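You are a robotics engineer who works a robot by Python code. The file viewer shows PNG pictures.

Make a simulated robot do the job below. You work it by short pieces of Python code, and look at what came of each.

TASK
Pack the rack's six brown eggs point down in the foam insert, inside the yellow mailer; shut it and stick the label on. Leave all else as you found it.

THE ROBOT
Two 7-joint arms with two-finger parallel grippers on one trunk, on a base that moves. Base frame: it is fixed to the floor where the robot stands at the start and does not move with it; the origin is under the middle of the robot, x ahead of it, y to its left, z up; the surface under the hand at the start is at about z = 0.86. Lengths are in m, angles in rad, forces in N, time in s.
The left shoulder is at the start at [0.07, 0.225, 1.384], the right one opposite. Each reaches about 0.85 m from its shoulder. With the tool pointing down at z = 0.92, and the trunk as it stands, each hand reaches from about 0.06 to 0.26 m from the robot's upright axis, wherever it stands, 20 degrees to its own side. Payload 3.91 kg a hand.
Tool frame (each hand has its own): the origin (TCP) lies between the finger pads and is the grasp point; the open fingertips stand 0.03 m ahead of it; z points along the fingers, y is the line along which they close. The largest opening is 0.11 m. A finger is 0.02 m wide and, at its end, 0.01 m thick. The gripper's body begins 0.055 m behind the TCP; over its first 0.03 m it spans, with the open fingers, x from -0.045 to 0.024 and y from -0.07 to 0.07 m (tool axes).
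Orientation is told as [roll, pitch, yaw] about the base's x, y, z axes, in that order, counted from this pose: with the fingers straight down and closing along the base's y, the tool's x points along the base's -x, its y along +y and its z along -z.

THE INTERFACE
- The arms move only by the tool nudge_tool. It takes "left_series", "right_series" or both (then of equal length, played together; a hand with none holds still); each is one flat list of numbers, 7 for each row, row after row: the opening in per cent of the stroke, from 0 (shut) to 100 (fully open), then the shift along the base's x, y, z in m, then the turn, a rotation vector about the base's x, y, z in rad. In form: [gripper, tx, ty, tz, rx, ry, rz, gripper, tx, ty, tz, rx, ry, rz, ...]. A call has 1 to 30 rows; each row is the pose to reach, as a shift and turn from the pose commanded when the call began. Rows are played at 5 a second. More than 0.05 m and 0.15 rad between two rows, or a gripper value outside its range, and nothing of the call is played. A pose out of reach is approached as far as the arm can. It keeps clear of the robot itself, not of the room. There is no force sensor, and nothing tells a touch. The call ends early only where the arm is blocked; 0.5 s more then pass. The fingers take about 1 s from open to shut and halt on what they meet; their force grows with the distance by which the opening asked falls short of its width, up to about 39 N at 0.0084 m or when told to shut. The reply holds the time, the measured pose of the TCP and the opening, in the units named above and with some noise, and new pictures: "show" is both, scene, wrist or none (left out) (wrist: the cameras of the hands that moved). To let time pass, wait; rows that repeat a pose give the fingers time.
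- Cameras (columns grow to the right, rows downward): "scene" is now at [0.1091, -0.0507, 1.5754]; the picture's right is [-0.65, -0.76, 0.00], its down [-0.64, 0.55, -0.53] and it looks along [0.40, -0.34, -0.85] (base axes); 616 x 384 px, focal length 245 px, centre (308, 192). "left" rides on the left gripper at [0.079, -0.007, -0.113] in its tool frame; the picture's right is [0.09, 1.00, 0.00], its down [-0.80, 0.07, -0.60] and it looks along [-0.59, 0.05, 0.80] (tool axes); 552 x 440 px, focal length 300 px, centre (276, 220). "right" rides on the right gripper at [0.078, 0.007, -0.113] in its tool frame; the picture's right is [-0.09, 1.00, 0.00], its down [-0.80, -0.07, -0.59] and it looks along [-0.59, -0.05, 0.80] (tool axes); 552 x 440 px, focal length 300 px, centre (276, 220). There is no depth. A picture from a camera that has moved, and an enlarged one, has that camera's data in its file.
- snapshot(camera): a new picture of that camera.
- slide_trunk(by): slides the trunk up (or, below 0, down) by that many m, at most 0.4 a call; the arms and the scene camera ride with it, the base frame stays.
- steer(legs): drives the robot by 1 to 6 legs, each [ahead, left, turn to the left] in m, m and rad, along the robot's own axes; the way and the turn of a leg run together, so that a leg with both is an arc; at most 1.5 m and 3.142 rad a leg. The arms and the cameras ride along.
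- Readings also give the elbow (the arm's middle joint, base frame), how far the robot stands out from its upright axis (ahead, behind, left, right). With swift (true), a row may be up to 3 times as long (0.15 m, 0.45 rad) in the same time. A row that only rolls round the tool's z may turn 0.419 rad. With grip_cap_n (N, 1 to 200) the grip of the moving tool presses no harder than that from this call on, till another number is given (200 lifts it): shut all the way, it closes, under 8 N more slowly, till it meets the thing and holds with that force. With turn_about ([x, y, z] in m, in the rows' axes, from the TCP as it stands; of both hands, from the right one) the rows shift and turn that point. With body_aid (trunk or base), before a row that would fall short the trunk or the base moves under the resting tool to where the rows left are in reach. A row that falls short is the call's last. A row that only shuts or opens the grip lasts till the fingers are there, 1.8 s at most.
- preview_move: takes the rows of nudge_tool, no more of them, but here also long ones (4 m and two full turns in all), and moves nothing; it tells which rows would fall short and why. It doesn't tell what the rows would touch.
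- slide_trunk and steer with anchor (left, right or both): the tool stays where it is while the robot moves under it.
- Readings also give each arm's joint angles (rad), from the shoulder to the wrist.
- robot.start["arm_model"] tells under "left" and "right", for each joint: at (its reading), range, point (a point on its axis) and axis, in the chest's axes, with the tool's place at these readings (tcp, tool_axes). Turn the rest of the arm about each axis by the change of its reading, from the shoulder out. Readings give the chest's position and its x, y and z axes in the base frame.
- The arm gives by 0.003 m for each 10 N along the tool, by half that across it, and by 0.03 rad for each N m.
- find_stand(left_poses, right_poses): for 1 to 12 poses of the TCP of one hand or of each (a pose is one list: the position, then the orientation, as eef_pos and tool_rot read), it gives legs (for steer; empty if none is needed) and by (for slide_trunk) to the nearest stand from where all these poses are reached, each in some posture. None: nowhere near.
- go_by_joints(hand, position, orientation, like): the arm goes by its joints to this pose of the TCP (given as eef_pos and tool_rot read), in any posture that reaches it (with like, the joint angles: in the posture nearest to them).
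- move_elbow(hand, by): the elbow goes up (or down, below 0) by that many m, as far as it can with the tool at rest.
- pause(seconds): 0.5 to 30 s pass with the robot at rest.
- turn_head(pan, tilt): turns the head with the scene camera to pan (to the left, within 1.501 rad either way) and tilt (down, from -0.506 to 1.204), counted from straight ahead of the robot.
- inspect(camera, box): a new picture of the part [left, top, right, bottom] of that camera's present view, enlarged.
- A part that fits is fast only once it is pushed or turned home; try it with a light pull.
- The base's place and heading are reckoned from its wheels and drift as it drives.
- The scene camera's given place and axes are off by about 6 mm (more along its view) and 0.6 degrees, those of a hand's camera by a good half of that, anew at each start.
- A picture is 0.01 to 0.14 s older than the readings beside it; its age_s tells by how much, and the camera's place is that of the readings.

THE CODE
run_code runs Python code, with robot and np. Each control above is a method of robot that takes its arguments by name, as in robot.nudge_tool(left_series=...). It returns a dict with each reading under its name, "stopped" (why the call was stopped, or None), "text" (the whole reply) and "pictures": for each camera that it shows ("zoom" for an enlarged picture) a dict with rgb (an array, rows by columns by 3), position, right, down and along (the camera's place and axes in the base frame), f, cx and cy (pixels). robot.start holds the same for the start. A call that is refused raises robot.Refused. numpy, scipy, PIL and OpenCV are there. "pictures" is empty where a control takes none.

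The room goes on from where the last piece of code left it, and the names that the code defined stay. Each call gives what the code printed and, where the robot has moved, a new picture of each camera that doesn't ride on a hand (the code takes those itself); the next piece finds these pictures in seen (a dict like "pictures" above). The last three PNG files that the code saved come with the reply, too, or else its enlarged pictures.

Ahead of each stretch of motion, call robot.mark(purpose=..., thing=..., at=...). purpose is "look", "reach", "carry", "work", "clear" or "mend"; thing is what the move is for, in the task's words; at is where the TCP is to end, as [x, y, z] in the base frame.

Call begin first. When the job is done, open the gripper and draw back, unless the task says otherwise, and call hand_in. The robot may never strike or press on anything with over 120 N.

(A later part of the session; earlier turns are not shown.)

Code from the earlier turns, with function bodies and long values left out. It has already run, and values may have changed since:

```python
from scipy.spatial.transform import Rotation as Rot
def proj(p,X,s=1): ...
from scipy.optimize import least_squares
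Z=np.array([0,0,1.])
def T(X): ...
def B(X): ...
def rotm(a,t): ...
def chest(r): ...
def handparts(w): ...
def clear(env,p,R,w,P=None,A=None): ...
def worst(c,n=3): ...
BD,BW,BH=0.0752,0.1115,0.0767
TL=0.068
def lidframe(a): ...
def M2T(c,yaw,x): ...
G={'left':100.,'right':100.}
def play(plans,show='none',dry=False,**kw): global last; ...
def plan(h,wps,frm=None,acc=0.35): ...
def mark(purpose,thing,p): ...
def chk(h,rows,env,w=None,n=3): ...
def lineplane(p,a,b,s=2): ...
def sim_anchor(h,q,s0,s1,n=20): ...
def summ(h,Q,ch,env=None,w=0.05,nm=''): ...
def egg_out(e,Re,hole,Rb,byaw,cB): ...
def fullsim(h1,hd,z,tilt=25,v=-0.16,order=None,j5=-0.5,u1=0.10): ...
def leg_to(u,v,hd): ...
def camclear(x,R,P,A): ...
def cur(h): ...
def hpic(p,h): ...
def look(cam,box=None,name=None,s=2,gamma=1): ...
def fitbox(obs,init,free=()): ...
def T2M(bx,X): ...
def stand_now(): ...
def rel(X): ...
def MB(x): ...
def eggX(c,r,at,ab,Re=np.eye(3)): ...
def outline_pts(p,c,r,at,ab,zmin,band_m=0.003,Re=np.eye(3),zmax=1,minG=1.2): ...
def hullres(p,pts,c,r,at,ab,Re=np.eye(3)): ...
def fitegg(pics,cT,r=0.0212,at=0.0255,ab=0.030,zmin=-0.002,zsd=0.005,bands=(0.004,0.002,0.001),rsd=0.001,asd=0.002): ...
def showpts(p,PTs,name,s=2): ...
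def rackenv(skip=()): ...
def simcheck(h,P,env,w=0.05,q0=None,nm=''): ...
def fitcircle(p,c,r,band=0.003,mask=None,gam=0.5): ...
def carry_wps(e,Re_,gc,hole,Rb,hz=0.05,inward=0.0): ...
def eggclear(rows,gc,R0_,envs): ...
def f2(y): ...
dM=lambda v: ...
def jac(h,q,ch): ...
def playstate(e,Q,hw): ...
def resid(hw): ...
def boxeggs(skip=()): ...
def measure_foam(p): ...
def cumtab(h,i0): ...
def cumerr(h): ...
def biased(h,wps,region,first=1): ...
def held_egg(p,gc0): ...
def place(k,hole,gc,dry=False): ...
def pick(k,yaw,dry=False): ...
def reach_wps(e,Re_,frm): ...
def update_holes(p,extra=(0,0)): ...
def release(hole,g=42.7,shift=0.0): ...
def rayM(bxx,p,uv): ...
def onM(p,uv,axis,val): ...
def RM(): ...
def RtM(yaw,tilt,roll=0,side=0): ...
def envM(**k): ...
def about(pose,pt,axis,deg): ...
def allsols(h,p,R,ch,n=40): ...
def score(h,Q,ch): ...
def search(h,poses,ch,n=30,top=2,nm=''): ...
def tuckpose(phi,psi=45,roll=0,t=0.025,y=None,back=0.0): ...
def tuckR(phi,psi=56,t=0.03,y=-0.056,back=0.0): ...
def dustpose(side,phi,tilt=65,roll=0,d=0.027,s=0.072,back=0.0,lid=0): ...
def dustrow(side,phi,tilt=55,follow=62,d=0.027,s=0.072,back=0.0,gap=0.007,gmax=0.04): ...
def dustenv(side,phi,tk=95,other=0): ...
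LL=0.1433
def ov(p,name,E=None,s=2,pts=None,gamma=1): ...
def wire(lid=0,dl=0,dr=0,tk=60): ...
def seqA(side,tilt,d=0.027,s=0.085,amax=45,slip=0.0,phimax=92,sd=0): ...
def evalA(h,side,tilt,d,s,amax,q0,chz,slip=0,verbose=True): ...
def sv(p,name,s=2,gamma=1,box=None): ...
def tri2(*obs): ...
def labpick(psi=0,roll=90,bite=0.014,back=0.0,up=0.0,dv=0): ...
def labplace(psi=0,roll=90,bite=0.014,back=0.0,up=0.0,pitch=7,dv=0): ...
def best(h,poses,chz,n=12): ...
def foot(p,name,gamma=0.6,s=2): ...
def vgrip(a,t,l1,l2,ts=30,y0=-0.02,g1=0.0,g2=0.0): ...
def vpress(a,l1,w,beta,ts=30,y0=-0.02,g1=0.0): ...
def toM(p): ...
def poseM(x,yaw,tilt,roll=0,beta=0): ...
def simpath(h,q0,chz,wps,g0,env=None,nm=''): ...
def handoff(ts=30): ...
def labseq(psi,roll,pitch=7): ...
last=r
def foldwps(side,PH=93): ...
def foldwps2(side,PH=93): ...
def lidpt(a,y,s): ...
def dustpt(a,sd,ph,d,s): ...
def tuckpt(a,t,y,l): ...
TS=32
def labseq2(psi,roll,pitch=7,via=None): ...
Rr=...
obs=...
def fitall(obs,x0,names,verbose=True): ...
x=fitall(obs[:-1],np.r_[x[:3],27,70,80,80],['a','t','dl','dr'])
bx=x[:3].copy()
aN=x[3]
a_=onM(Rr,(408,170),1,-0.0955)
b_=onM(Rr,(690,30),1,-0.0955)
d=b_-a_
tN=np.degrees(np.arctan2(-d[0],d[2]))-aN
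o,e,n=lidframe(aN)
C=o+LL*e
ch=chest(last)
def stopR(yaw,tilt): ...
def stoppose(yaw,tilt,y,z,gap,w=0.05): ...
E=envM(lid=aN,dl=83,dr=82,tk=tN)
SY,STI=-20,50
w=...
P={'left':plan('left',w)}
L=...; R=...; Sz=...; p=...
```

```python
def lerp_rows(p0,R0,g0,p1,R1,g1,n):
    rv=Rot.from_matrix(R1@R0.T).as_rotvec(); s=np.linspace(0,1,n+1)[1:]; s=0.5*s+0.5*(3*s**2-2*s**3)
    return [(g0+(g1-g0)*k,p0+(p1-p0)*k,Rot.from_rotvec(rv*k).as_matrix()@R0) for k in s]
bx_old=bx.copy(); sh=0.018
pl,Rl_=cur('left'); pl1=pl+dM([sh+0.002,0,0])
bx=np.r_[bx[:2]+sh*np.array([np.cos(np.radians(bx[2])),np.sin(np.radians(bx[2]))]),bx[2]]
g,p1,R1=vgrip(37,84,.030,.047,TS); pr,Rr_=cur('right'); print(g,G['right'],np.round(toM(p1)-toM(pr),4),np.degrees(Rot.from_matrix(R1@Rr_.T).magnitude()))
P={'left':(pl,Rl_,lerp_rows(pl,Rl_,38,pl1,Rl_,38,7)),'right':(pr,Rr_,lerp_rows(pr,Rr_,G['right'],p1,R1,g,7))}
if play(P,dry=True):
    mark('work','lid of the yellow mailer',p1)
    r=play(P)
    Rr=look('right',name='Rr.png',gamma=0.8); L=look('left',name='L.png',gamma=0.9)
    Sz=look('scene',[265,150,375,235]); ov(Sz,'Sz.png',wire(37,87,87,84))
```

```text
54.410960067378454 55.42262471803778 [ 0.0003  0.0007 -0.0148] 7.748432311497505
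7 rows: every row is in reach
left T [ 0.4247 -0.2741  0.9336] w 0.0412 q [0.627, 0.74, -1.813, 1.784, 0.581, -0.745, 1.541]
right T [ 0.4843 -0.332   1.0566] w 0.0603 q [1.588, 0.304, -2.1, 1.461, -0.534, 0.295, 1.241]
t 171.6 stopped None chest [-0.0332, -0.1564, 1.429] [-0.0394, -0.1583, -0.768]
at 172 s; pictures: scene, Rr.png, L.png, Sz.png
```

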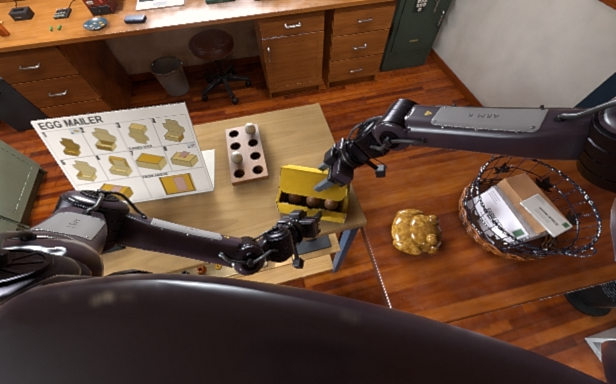

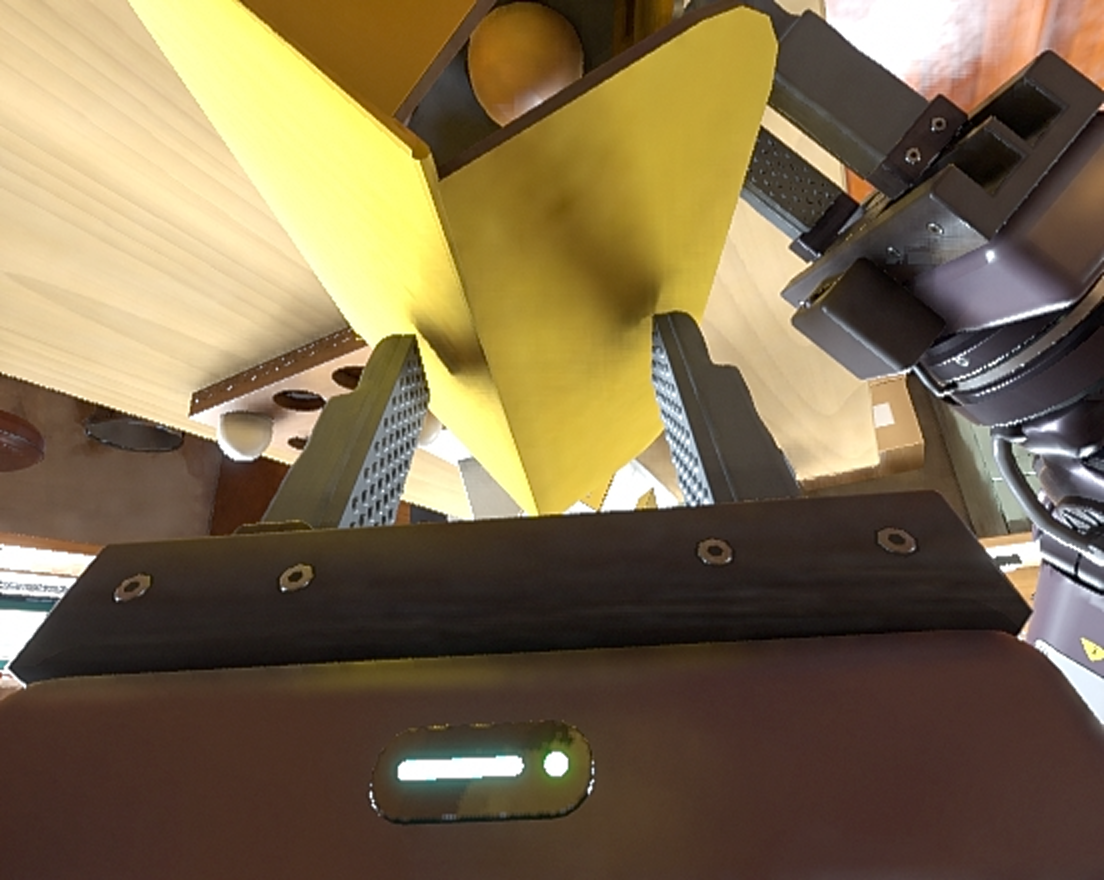

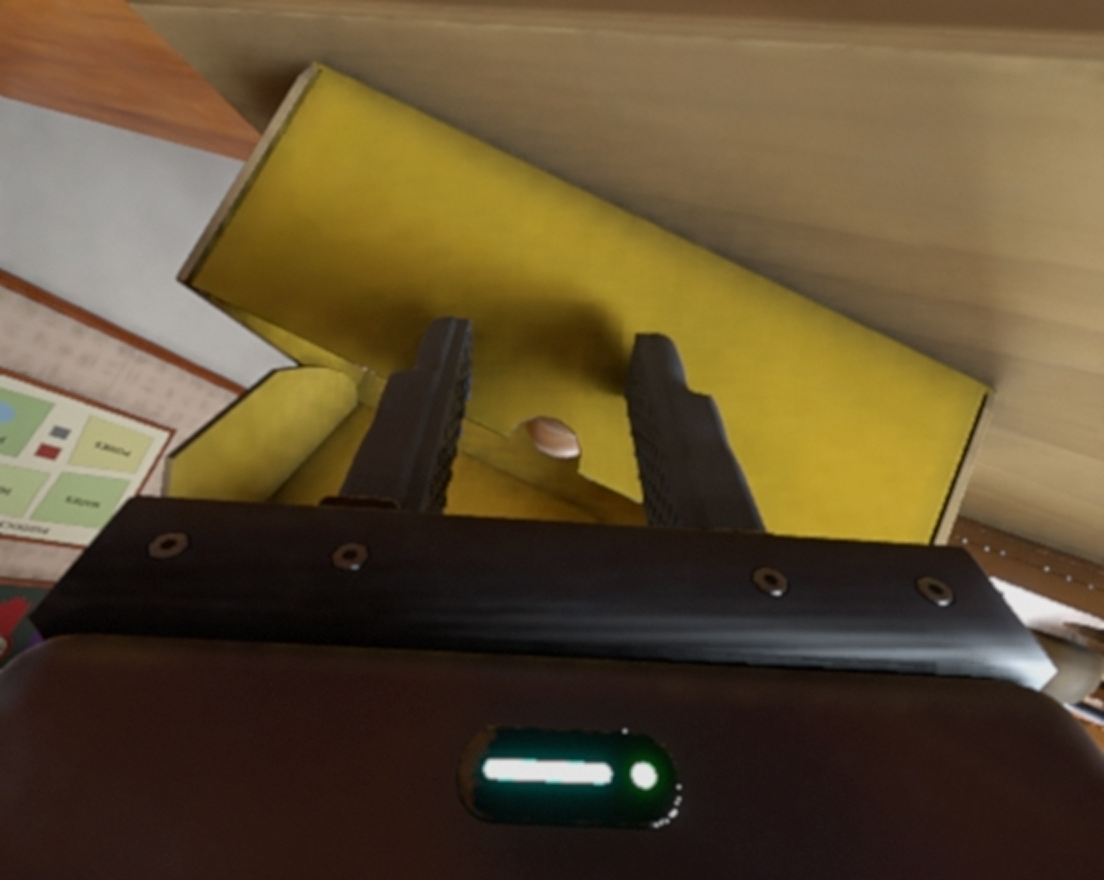

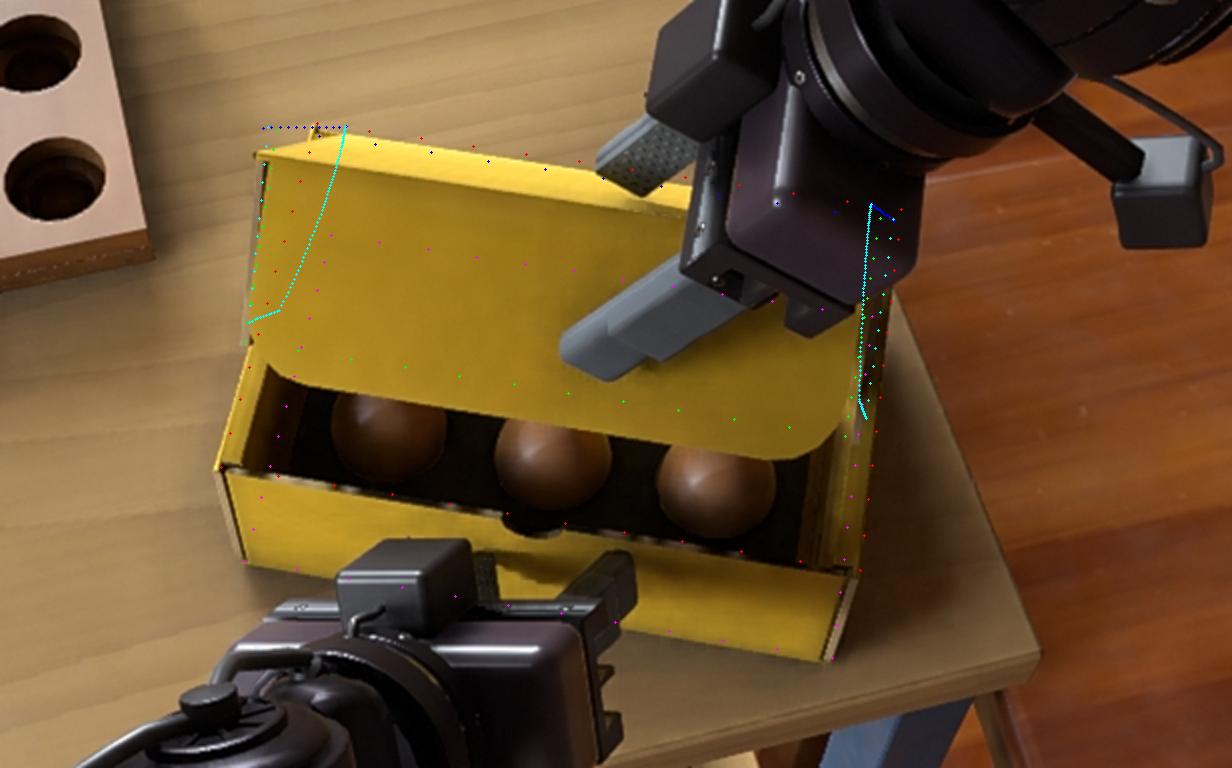

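```python
Rz2=look('right',[150,0,400,200],'Rz2.png')
obs=[(Sz,(255,154),lambda x:lidpt(x[3],.1,LL)),(Sz,(213,468),(-BD,BW,0.078)),(Sz,(858,573),(-BD,-BW,0.078)),(Sz,(244,562),(-BD,BW,0)),(Sz,(832,661),(-BD,-BW,0)),(Sz,(313,124),(BD,BW,0.078)),
     (L,(313,63),(-BD,-BW,0)),(L,(178,278),(-BD,-BW,0.078)),(L,(993,390),(-BD,BW,0)),
     (Rr,(423,152),lambda x:lidpt(x[3],-.1,LL))]
x=fitall(obs,np.r_[bx,41],['a']); bx=x[:3].copy(); aN=x[3]
def report(aN):
    p,R=cur('right'); o,e,n=lidframe(aN); C=o+LL*e; w=last['right_gripper_width']
    for sy in (1,-1):
        P_=toM(p+R@np.array([0.009,sy*w/2,0.03])); q=P_-C; print(P_,'along e',round(q@e,4),'along n',round(q@n,4),'ang',round(np.degrees(np.arctan2(q@n,q@e)),1),'dist',round(np.hypot(q@e,q@n),4))
a_=onM(Rr,(440,175),1,-0.0955); b_=onM(Rr,(690,22),1,-0.0955); d=b_-a_; tN=np.degrees(np.arctan2(-d[0],d[2]))-aN; print('tuck',tN,a_,lidpt(aN,0,LL)); report(aN)
```

```text
[  0.5212  -0.3166 -24.85  ] {'a': 40.4} res [ 0.6  0.5  1.7 -0.6 -0.1 -0.3 -0.8  0.  -1.   0.2  0.8 -0.7  1.8 -2.7  0.9  1.3  2.5 -1.5 -2.2 -2.5]
tuck 83.21033694345256 [-0.0212 -0.0955  0.1896] [-0.0182  0.      0.1872]
[-0.0578 -0.0217  0.1666] along e 0.01 along n 0.0435 ang 77.1 dist 0.0446
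[ 0.0025 -0.0211  0.1655] along e -0.0299 along n -0.0017 ang -176.7 dist 0.03
at 172 s; pictures: Rz2.png
```

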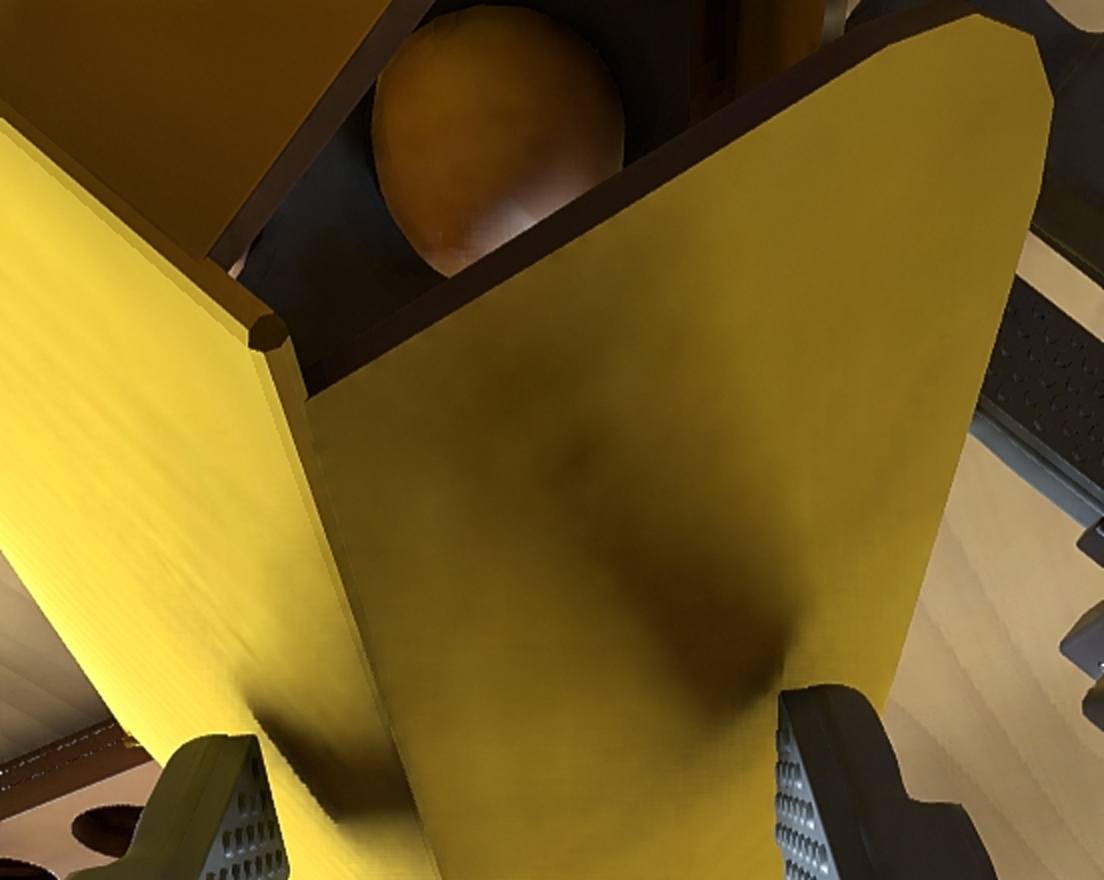

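```python
def handcloud(p,R,w,st=0.006):
    out=[]
    for n,(lo,hi) in handparts(w).items():
        g=[np.linspace(a,b,max(2,int((b-a)/st)+1)) for a,b in zip(lo,hi)]; X=np.stack(np.meshgrid(*g),-1).reshape(-1,3); out.append(X)
    th=np.linspace(0,2*np.pi,24); out+= [np.c_[.04*np.cos(th),.04*np.sin(th),np.full(24,z)] for z in np.linspace(-.22,-.1,12)]
    return np.vstack(out)@R.T+p
LH={'lefthand':handcloud(*cur('left'),0.042)}
for k in ((40.5,80,.03,.0446),(44,95,.036,.043),(49,110,.044,.040),(58,110,.048,.038),(68,107,.052,.036),(68,107,.045,.042)):
    g,p,R=vgrip(*k,TS); E=envM(lid=k[0],dl=88,dr=88,tk=k[1]); E={'walls':E['walls'],**LH}
    yy=rotm(Z,-np.radians(bx[2]))@T(R[:,1]); print(k,'g',round(g,1),'beta',round(np.degrees(np.arctan(yy[2]/yy[0])),1),worst(clear(E,p,R,g*.0011),3),'tuck tip',np.round(tuckpt(k[0],k[1],0,TL),4))
```

```text
(40.5, 80, 0.03, 0.0446) g 54.0 beta -0.4 [('lefthand/tip+', 0.0556), ('lefthand/fin+', 0.0633), ('walls/tip+', 0.0883)] tuck tip [-0.0771  0.      0.1525]
(44, 95, 0.036, 0.043) g 50.3 beta 6.9 [('lefthand/fin+', 0.0534), ('lefthand/tip+', 0.0552), ('walls/tip+', 0.0715)] tuck tip [-0.0696  0.      0.1298]
(49, 110, 0.044, 0.04) g 45.6 beta 10.3 [('lefthand/fin+', 0.052), ('lefthand/tip+', 0.056), ('walls/tip+', 0.0577)] tuck tip [-0.0579  0.      0.1085]
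(58, 110, 0.048, 0.038) g 47.1 beta 13.9 [('walls/tip+', 0.0381), ('lefthand/tip+', 0.039), ('lefthand/fin+', 0.0422)] tuck tip [-0.0611  0.      0.0874]
(68, 107, 0.052, 0.036) g 50.6 beta 18.1 [('walls/tip+', 0.0158), ('lefthand/fin+', 0.0201), ('lefthand/tip+', 0.0211)] tuck tip [-0.0642  0.      0.0639]
(68, 107, 0.045, 0.042) g 48.8 beta 28.9 [('lefthand/rail', 0.0059), ('walls/tip+', 0.0084), ('lefthand/fin+', 0.0102)] tuck tip [-0.0642  0.      0.0639]
at 172 s; pictures: none, as the robot has not moved
```

```python
w=[(*vgrip(44,95,.036,.043,TS),0.035),(*vgrip(49,111,.044,.040,TS),0.035)]
P={'right':plan('right',w)}; Q=simcheck('right',P['right'],None); print([round(r[0],1) for r in P['right'][2]])
if play(P,dry=True):
    mark('work','tuck flap of the yellow mailer',w[-1][1])
    r=play(P)
    Rr=look('right',name='Rr.png',gamma=0.8); L=look('left',name='L.png',gamma=0.9)
    Sz=look('scene',[265,150,375,235]); ov(Sz,'Sz.png',wire(49,88,88,111))
```

```text
j3 0.42 j2min 0.31 body 0.158 dq 0.03 sw 115 q [ 1.54  0.33 -2.15  1.55 -0.4   0.02  1.15]
   cam self 0.093 rows 9
[54.3, 53.8, 53.1, 52.3, 51.3, 50.3, 48.9, 47.0, 45.1]
9 rows: every row is in reach
left T [ 0.4255 -0.2752  0.9314] w 0.0412 q [0.623, 0.731, -1.812, 1.765, 0.581, -0.74, 1.546]
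right T [ 0.4834 -0.3291  1.0284] w 0.0488 q [1.531, 0.325, -2.152, 1.538, -0.391, 0.033, 1.147]
t 173.8 stopped None chest [-0.0336, -0.1553, 1.4321] [-0.0395, -0.1583, -0.768]
at 174 s; pictures: scene, Rr.png, L.png, Sz.png
```

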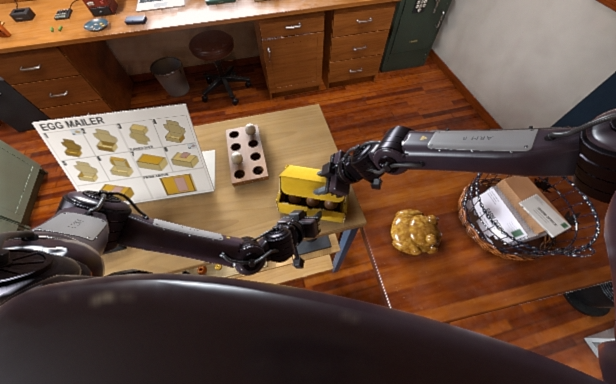

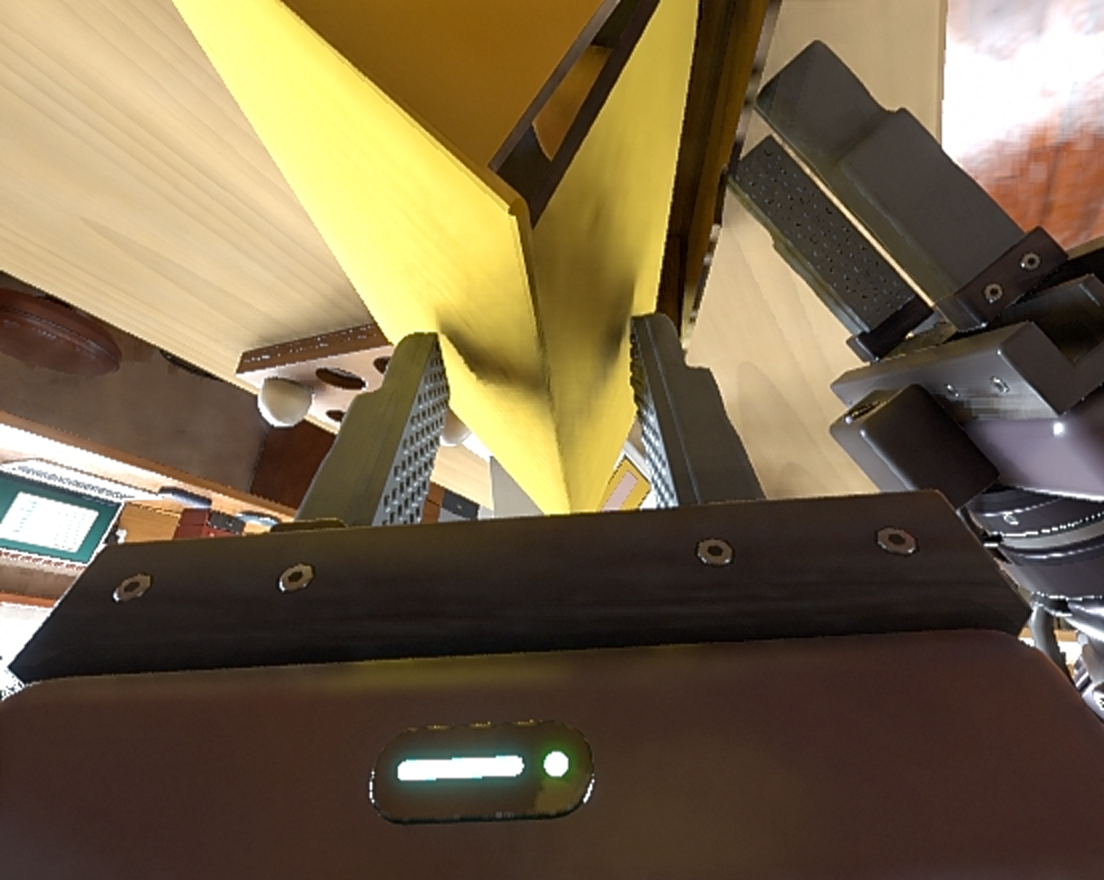

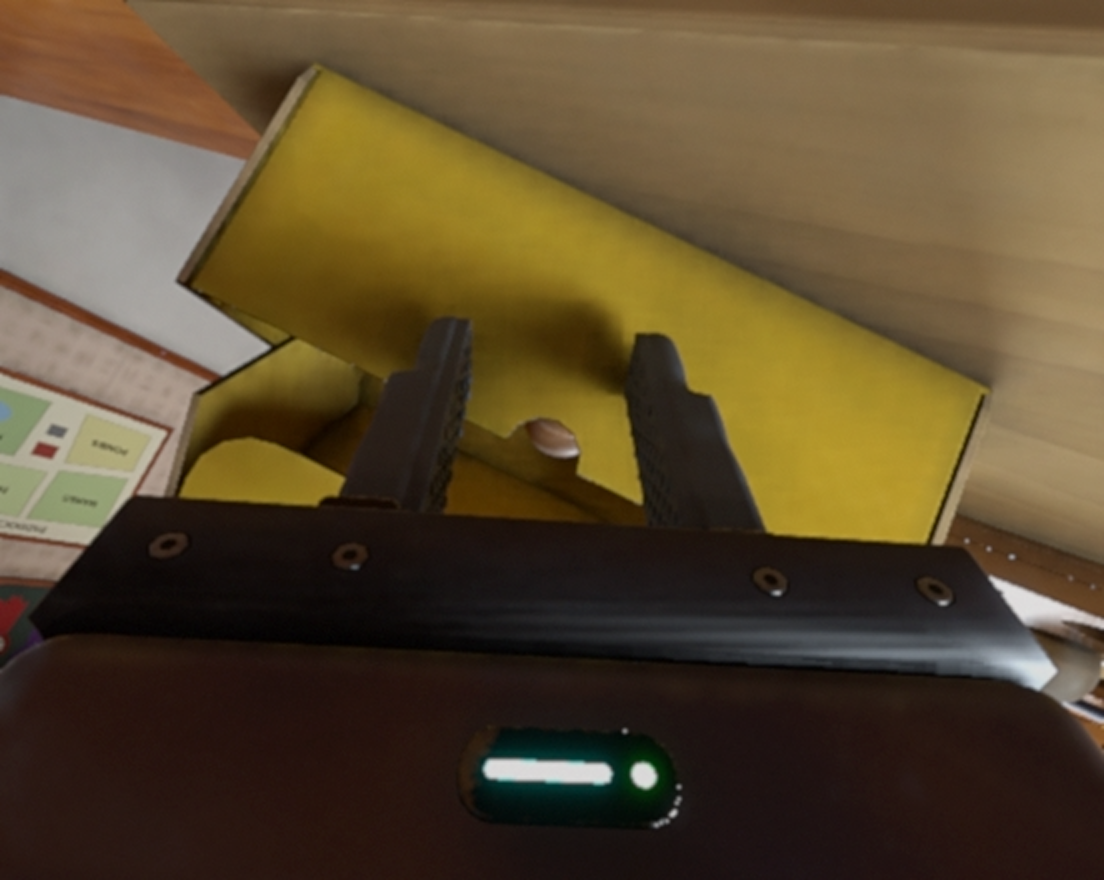

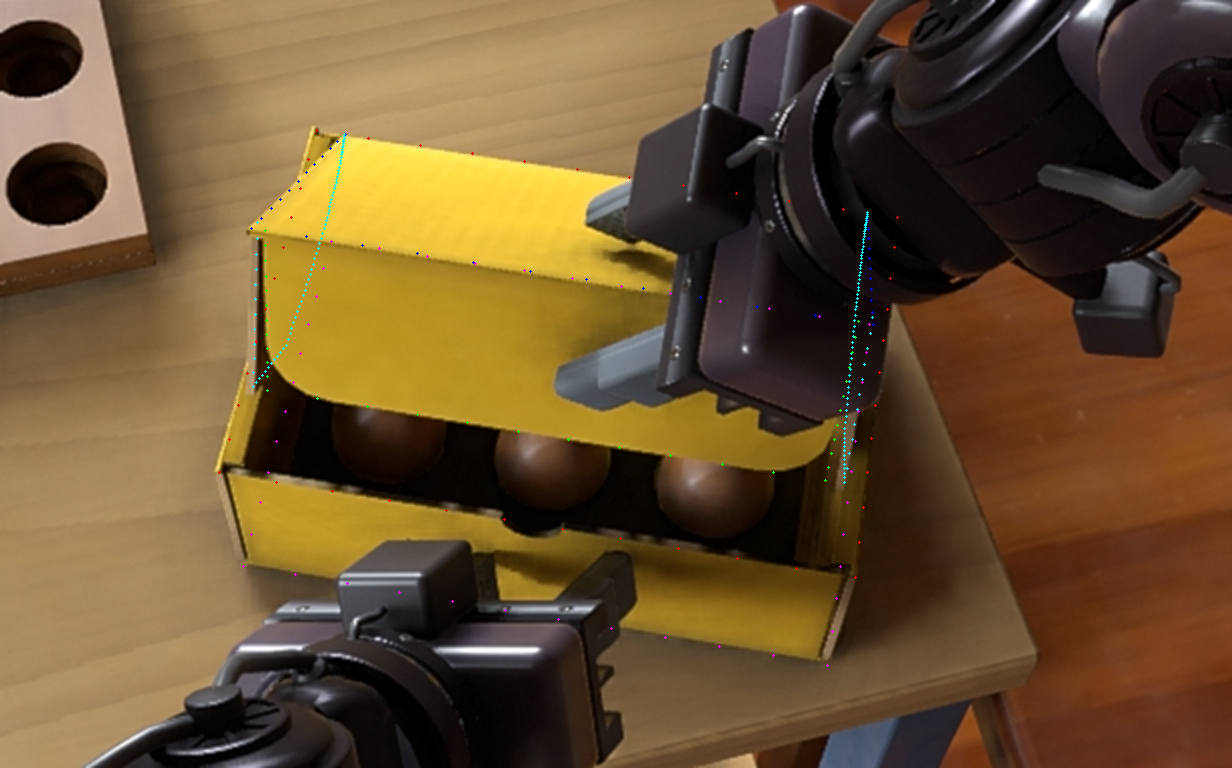

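```python
w=[(*vgrip(58,110,.048,.038,TS),0.04),(*vgrip(69,106,.052,.036,TS),0.04)]
P={'right':plan('right',w)}; Q=simcheck('right',P['right'],None); print([round(r[0],1) for r in P['right'][2]])
if play(P,dry=True):
    mark('work','lid of the yellow mailer',w[-1][1])
    r=play(P)
    Rr=look('right',name='Rr.png',gamma=0.8); L=look('left',name='L.png',gamma=0.9)
    Sz=look('scene',[265,150,375,235]); ov(Sz,'Sz.png',wire(69,88,88,106))
```

```text
j3 0.35 j2min 0.33 body 0.160 dq 0.04 sw 116 q [ 1.45  0.33 -2.22  1.59 -0.24 -0.18  1.03]
   cam self 0.081 rows 6
[45.8, 46.7, 47.7, 48.8, 50.0, 51.2]
6 rows: every row is in reach
left T [ 0.4259 -0.2753  0.9311] w 0.0412 q [0.623, 0.731, -1.813, 1.765, 0.583, -0.738, 1.546]
right T [ 0.4696 -0.3236  0.9924] w 0.0572 q [1.443, 0.333, -2.204, 1.587, -0.25, -0.19, 1.03]
t 175.7 stopped None chest [-0.0327, -0.1559, 1.4333] [-0.0394, -0.1583, -0.768]
at 176 s; pictures: scene, Rr.png, L.png, Sz.png
```

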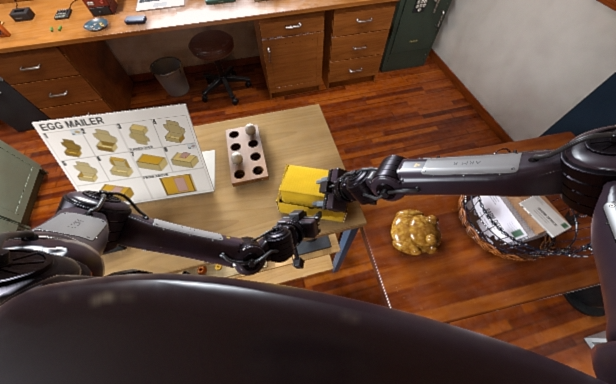

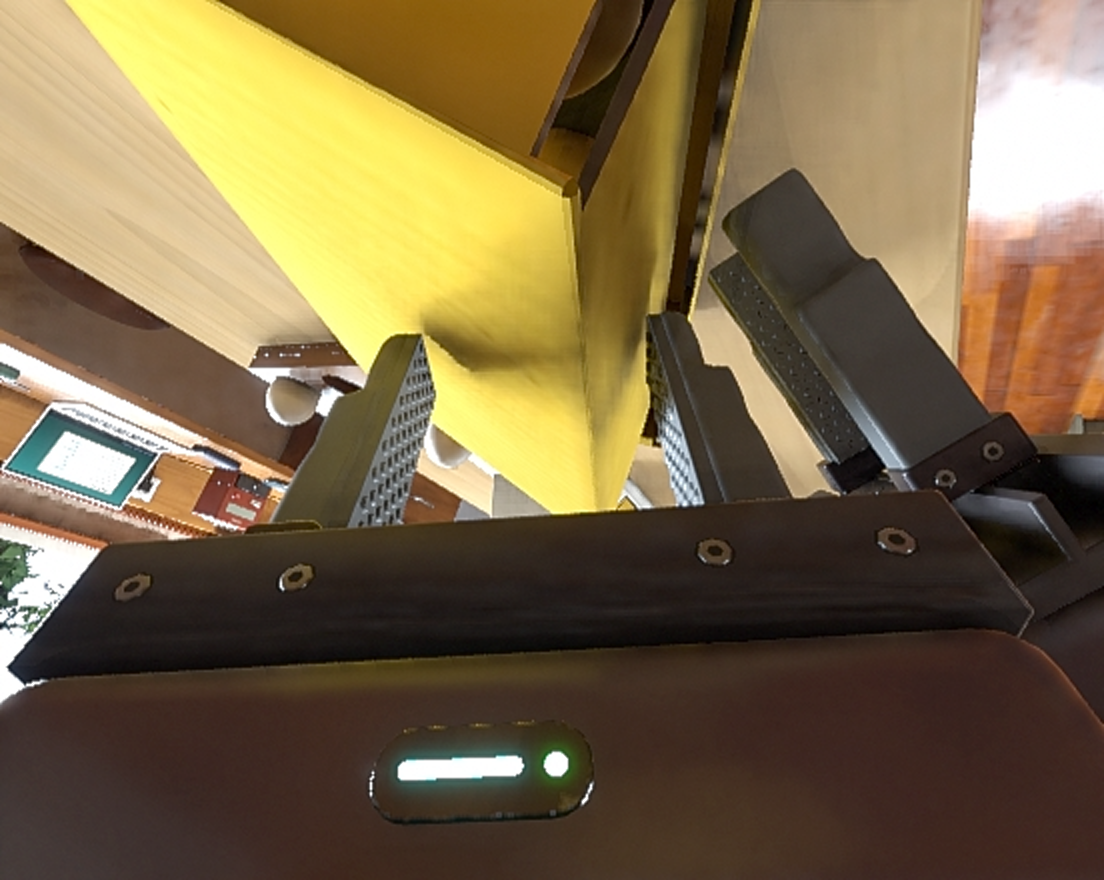

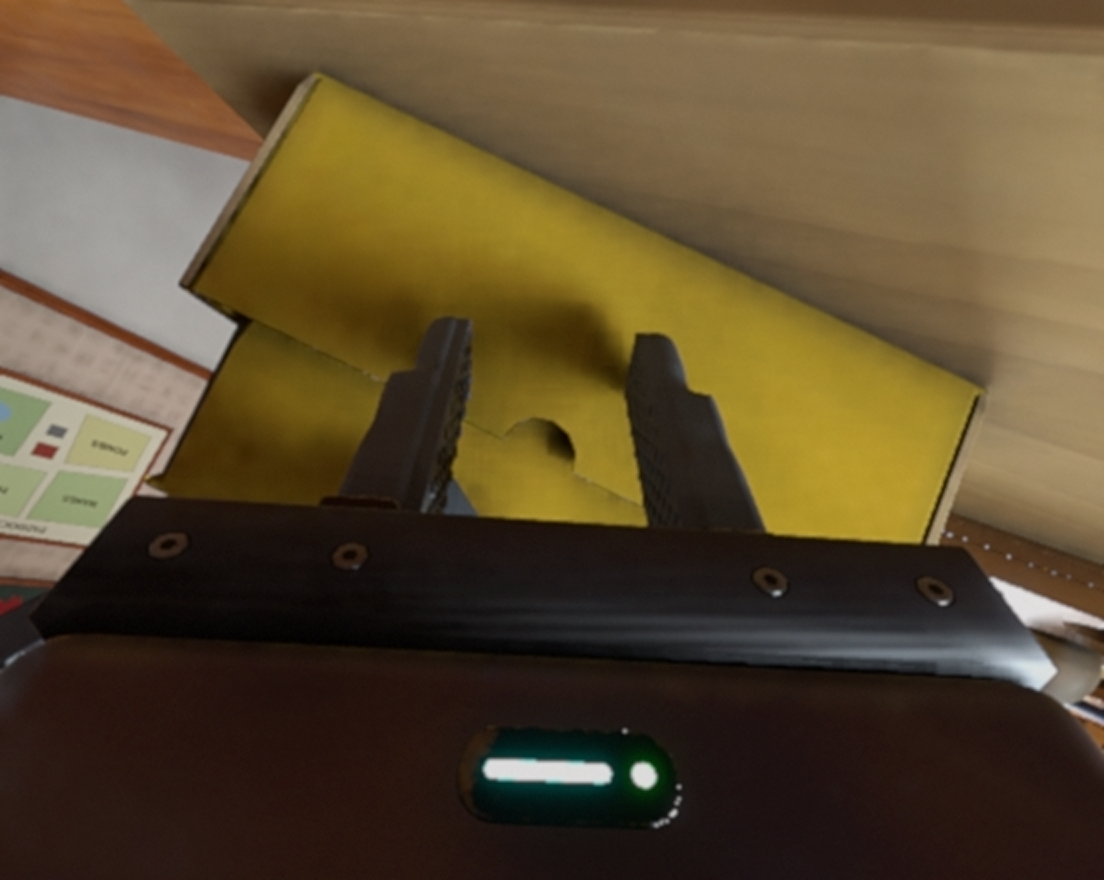

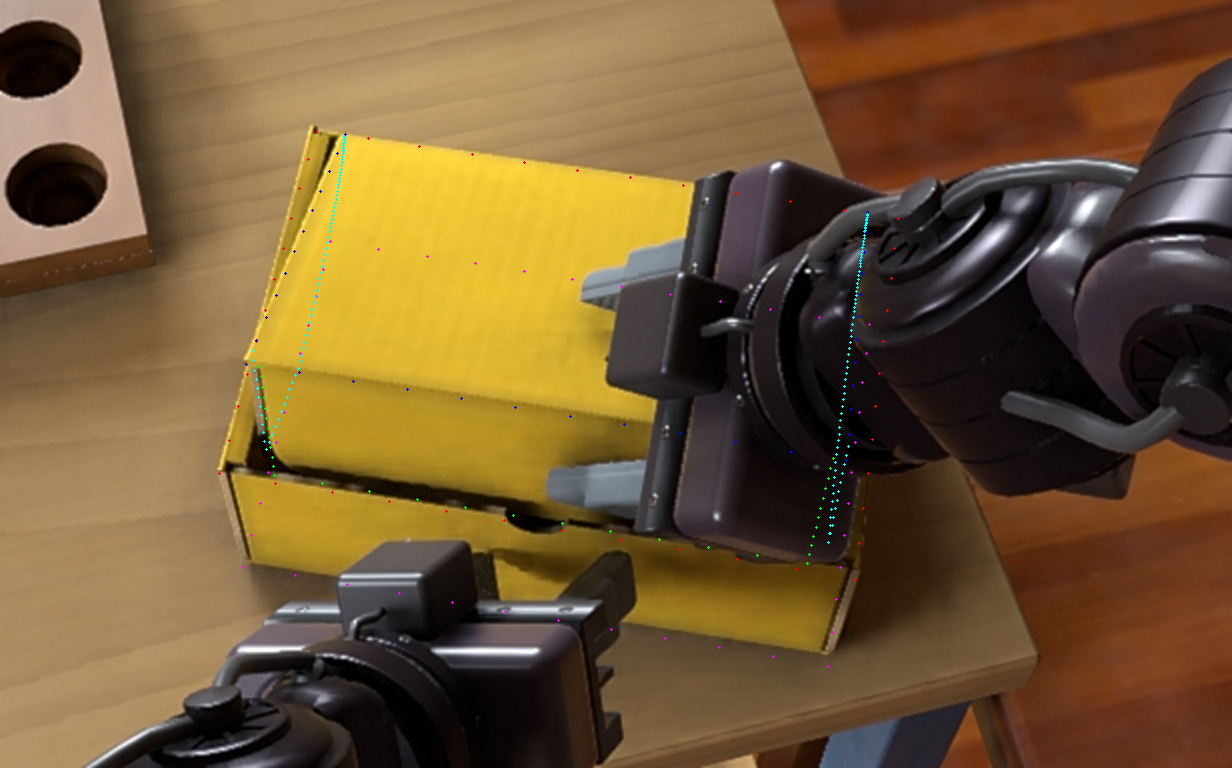

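```python
obs=[(Sz,(245,357),lambda x:lidpt(x[3],.1,LL)),(Sz,(218,469),(-BD,BW,0.078)),(Sz,(860,567),(-BD,-BW,0.078)),(Sz,(248,560),(-BD,BW,0)),(Sz,(834,653),(-BD,-BW,0)),(Sz,(313,126),(BD,BW,0.078)),
     (L,(314,72),(-BD,-BW,0)),(L,(180,284),(-BD,-BW,0.078)),(L,(985,392),(-BD,BW,0)),
     (Rr,(570,188),lambda x:lidpt(x[3],-.1,LL))]
x=fitall(obs,np.r_[bx,68],['a']); bx=x[:3].copy(); aN=x[3]; report(aN)
wl=[(36,*stoppose(SY,STI,0.02,0.07,0.03,0.042),0.12),(30,*poseM([-0.125,0.12,0.11],-21,60,22),0.2),(25,*poseM([-0.105,0.2,0.135],-20,68,45),0.2)]
wr=[(*vpress(72,0.05,0.067,13,TS),0.04),(*vpress(81,0.045,0.07,8,TS),0.04),(*vpress(90,0.04,0.07,5,TS),0.025)]
PLl=plan('left',wl); PRr=plan('right',wr); PRr=(PRr[0],PRr[1],[(G['right'],PRr[0],PRr[1])]*3+PRr[2])
simcheck('left',PLl,envM(lid=80,dl=88,dr=88,tk=95),w=0.04); simcheck('right',PRr,None)
n=max(len(PLl[2]),len(PRr[2])); 
for i in range(0,n,2):
    gl,pl,Rl_=PLl[2][min(i,len(PLl[2])-1)]; g,p,R=PRr[2][min(i,len(PRr[2])-1)]
    print(i,worst(clear({'L':handcloud(pl,Rl_,gl*.0011),'walls':envM()['walls']},p,R,g*.0011),2))
P={'left':PLl,'right':PRr}; play(P,dry=True)
```

```text
[  0.524   -0.3182 -24.3135] {'a': 68.6} res [ 1.7 -0.5  1.7 -0.8 -0.  -0.3 -0.5  0.7 -0.9  0.9  1.1 -0.9  0.2 -1.4 -0.2  2.8  3.2  0.2 -1.3 -1.7]
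[-0.0644 -0.0188  0.0942] along e -0.008 along n 0.0357 ang 102.6 dist 0.0366
[-0.0103 -0.0197  0.1128] along e -0.0516 along n -0.0014 ang -178.5 dist 0.0516
         j3 0.41 j2min 0.76 body 0.078 dq 0.14 sw 155 q [ 0.76  1.29 -2.15  1.9   0.99 -0.15  0.28][('tuck/tip+', 0.0181), ('tuck/tip-', 0.02)]
   cam self 0.059 rows 14
         j3 0.36 j2min 0.29 body 0.154 dq 0.03 sw 114 q [ 1.4   0.29 -2.18  1.46 -0.35  0.06  1.12]
   cam self 0.081 rows 14
0 [('walls/tip+', 0.0141), ('L/tip+', 0.0232)]
2 [('walls/tip+', 0.0141), ('walls/fin+', 0.0342)]
4 [('walls/tip+', 0.015), ('walls/fin+', 0.0363)]
6 [('walls/tip+', 0.0162), ('walls/fin+', 0.0375)]
8 [('walls/tip+', 0.0166), ('walls/fin+', 0.0367)]
10 [('walls/tip+', 0.0186), ('walls/fin+', 0.0344)]
12 [('walls/tip+', 0.0214), ('walls/fin+', 0.0316)]
14 rows: every row is in reach
at 176 s; pictures: scene
```

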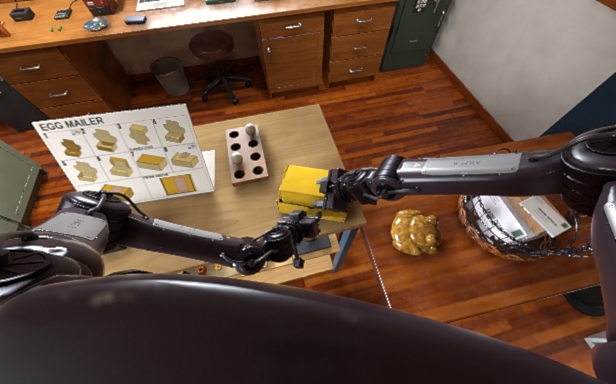

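```python
wl=[(36,*stoppose(SY,STI,0.02,0.07,0.03,0.042),0.1),(28,*poseM([-0.125,0.13,0.115],-21,60,25),0.14)]
PLl=plan('left',wl); simcheck('left',PLl,envM(lid=80,dl=88,dr=88,tk=95),w=0.04)
P={'left':PLl,'right':PRr}
if play(P,dry=True):
    mark('work','lid of the yellow mailer',wr[-1][1])
    r=play(P)
    Rr=look('right',name='Rr.png',gamma=1.0); L=look('left',name='L.png',gamma=0.9)
    Sz=look('scene',[265,150,375,235]); ov(Sz,'Sz.png',wire(90,88,88,90)[:3]); report(90)
```

```text
j4 0.46 j2min 0.76 body 0.078 dq 0.11 sw 142 q [ 0.7   1.18 -2.08  2.01  0.9  -0.37  0.51][('tuck/tip+', 0.0178), ('tuck/tip-', 0.0196)]
   cam self 0.061 rows 15
15 rows: every row is in reach
left T [ 0.4467 -0.128   0.9901] w 0.0312 q [0.703, 1.19, -2.077, 2.011, 0.887, -0.361, 0.51]
right T [ 0.4513 -0.3185  0.9654] w 0.07 q [1.393, 0.305, -2.168, 1.466, -0.365, 0.054, 1.107]
t 179.0 stopped None chest [-0.0322, -0.1545, 1.4311] [-0.0395, -0.1583, -0.768]
[-0.0983 -0.0219  0.0718] along e 0.0296 along n 0.0062 ang 11.8 dist 0.0302
[-0.0286 -0.0221  0.0781] along e -0.0401 along n -0.0001 ang -179.9 dist 0.0401
at 179 s; pictures: scene, Rr.png, L.png, Sz.png
```

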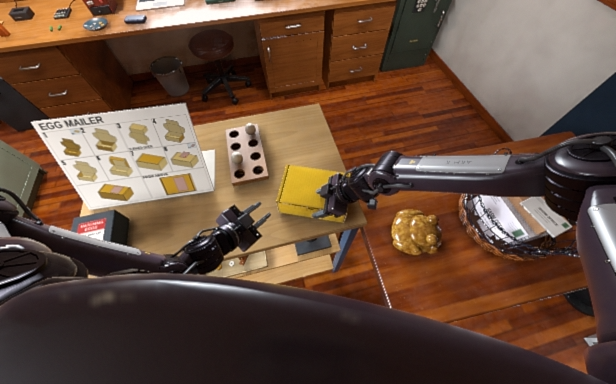

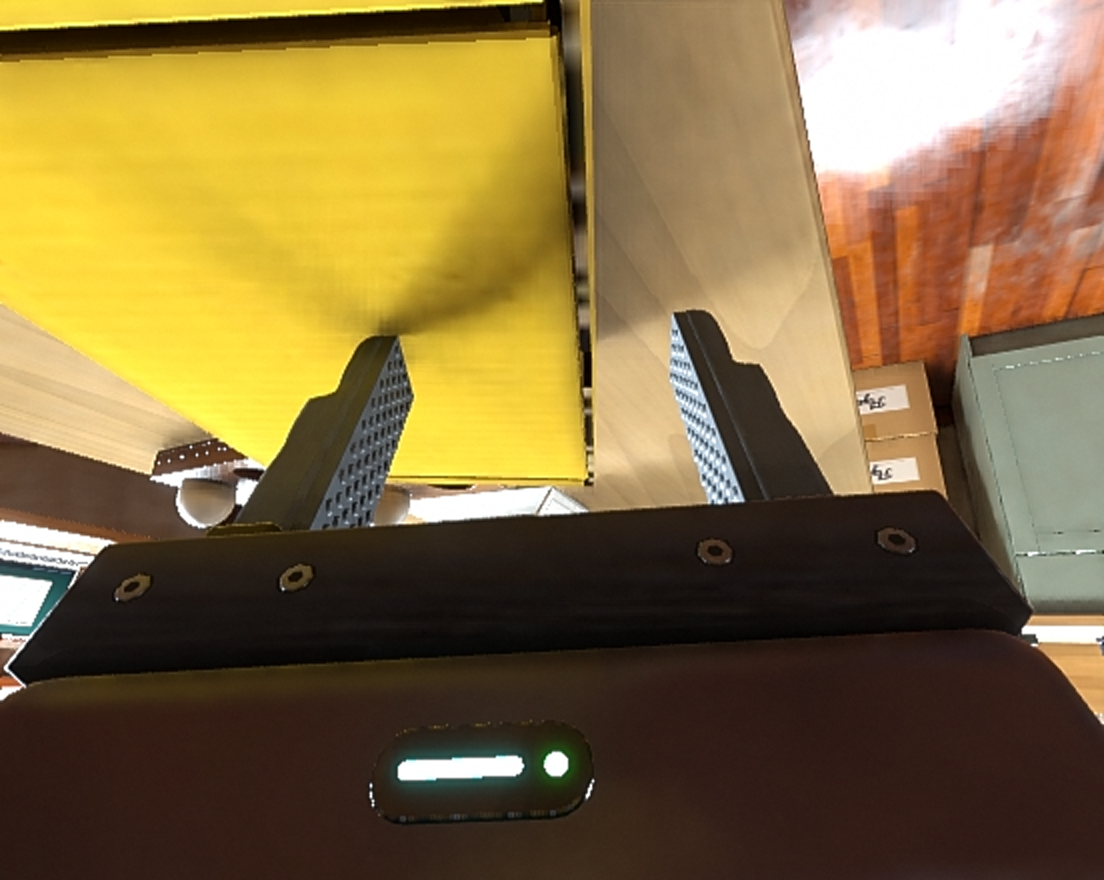

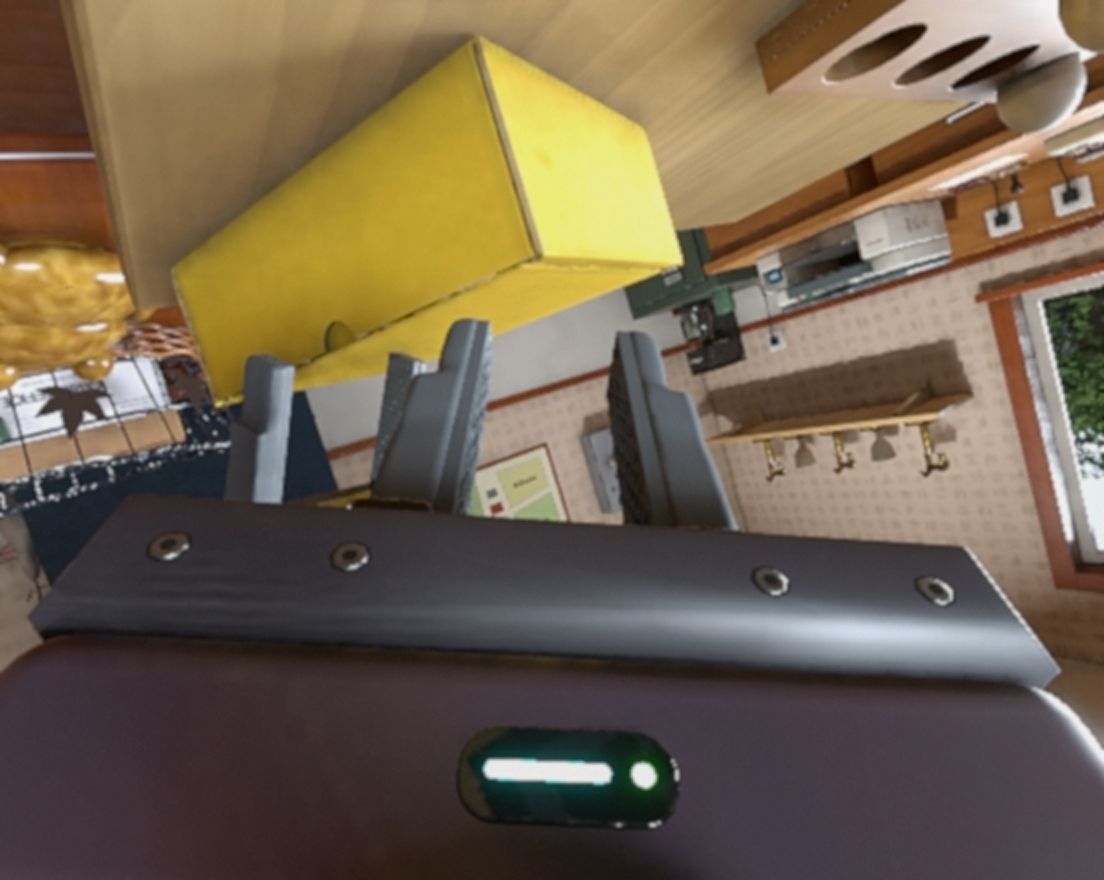

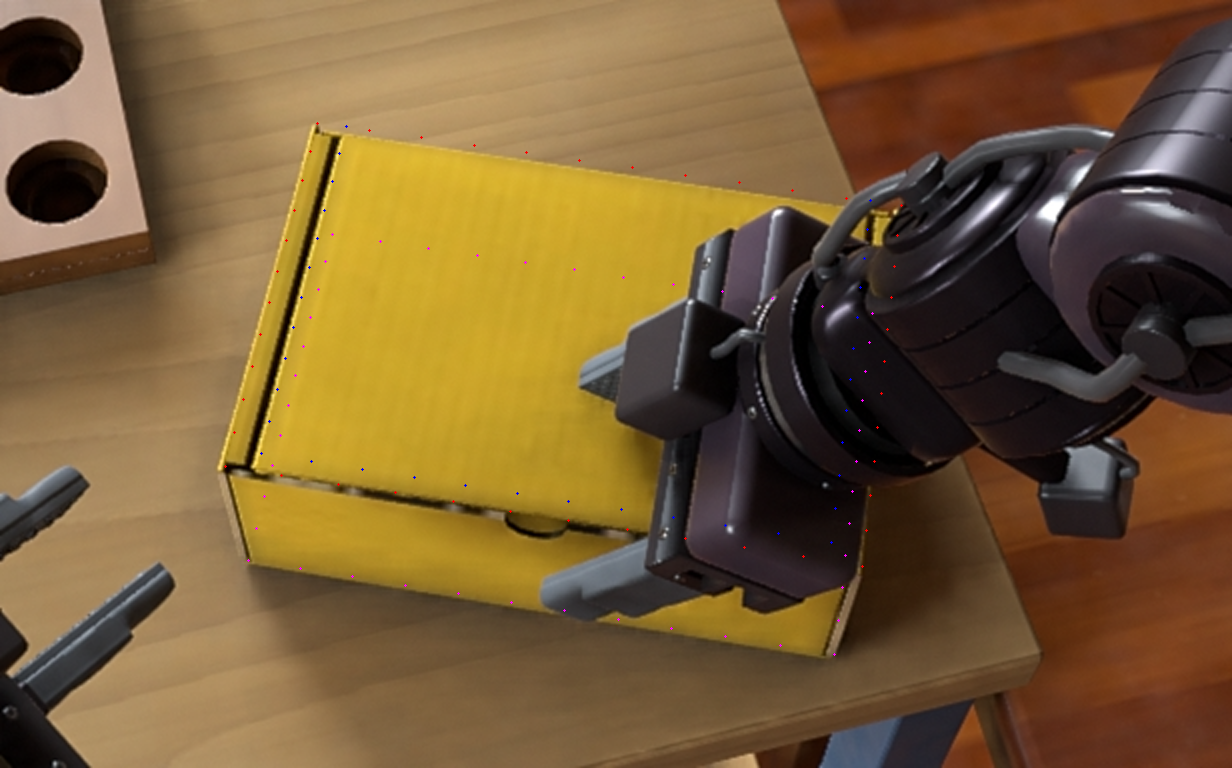

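```python
Lz=look('left',[225,90,345,186],'Lz.png')
Rz2=look('right',[235,0,327,73],'Rz2.png')
Sz=look('scene',[272,180,322,212],'Sz.png')
```

```text
at 179 s; pictures: Lz.png, Rz2.png, Sz.png
```

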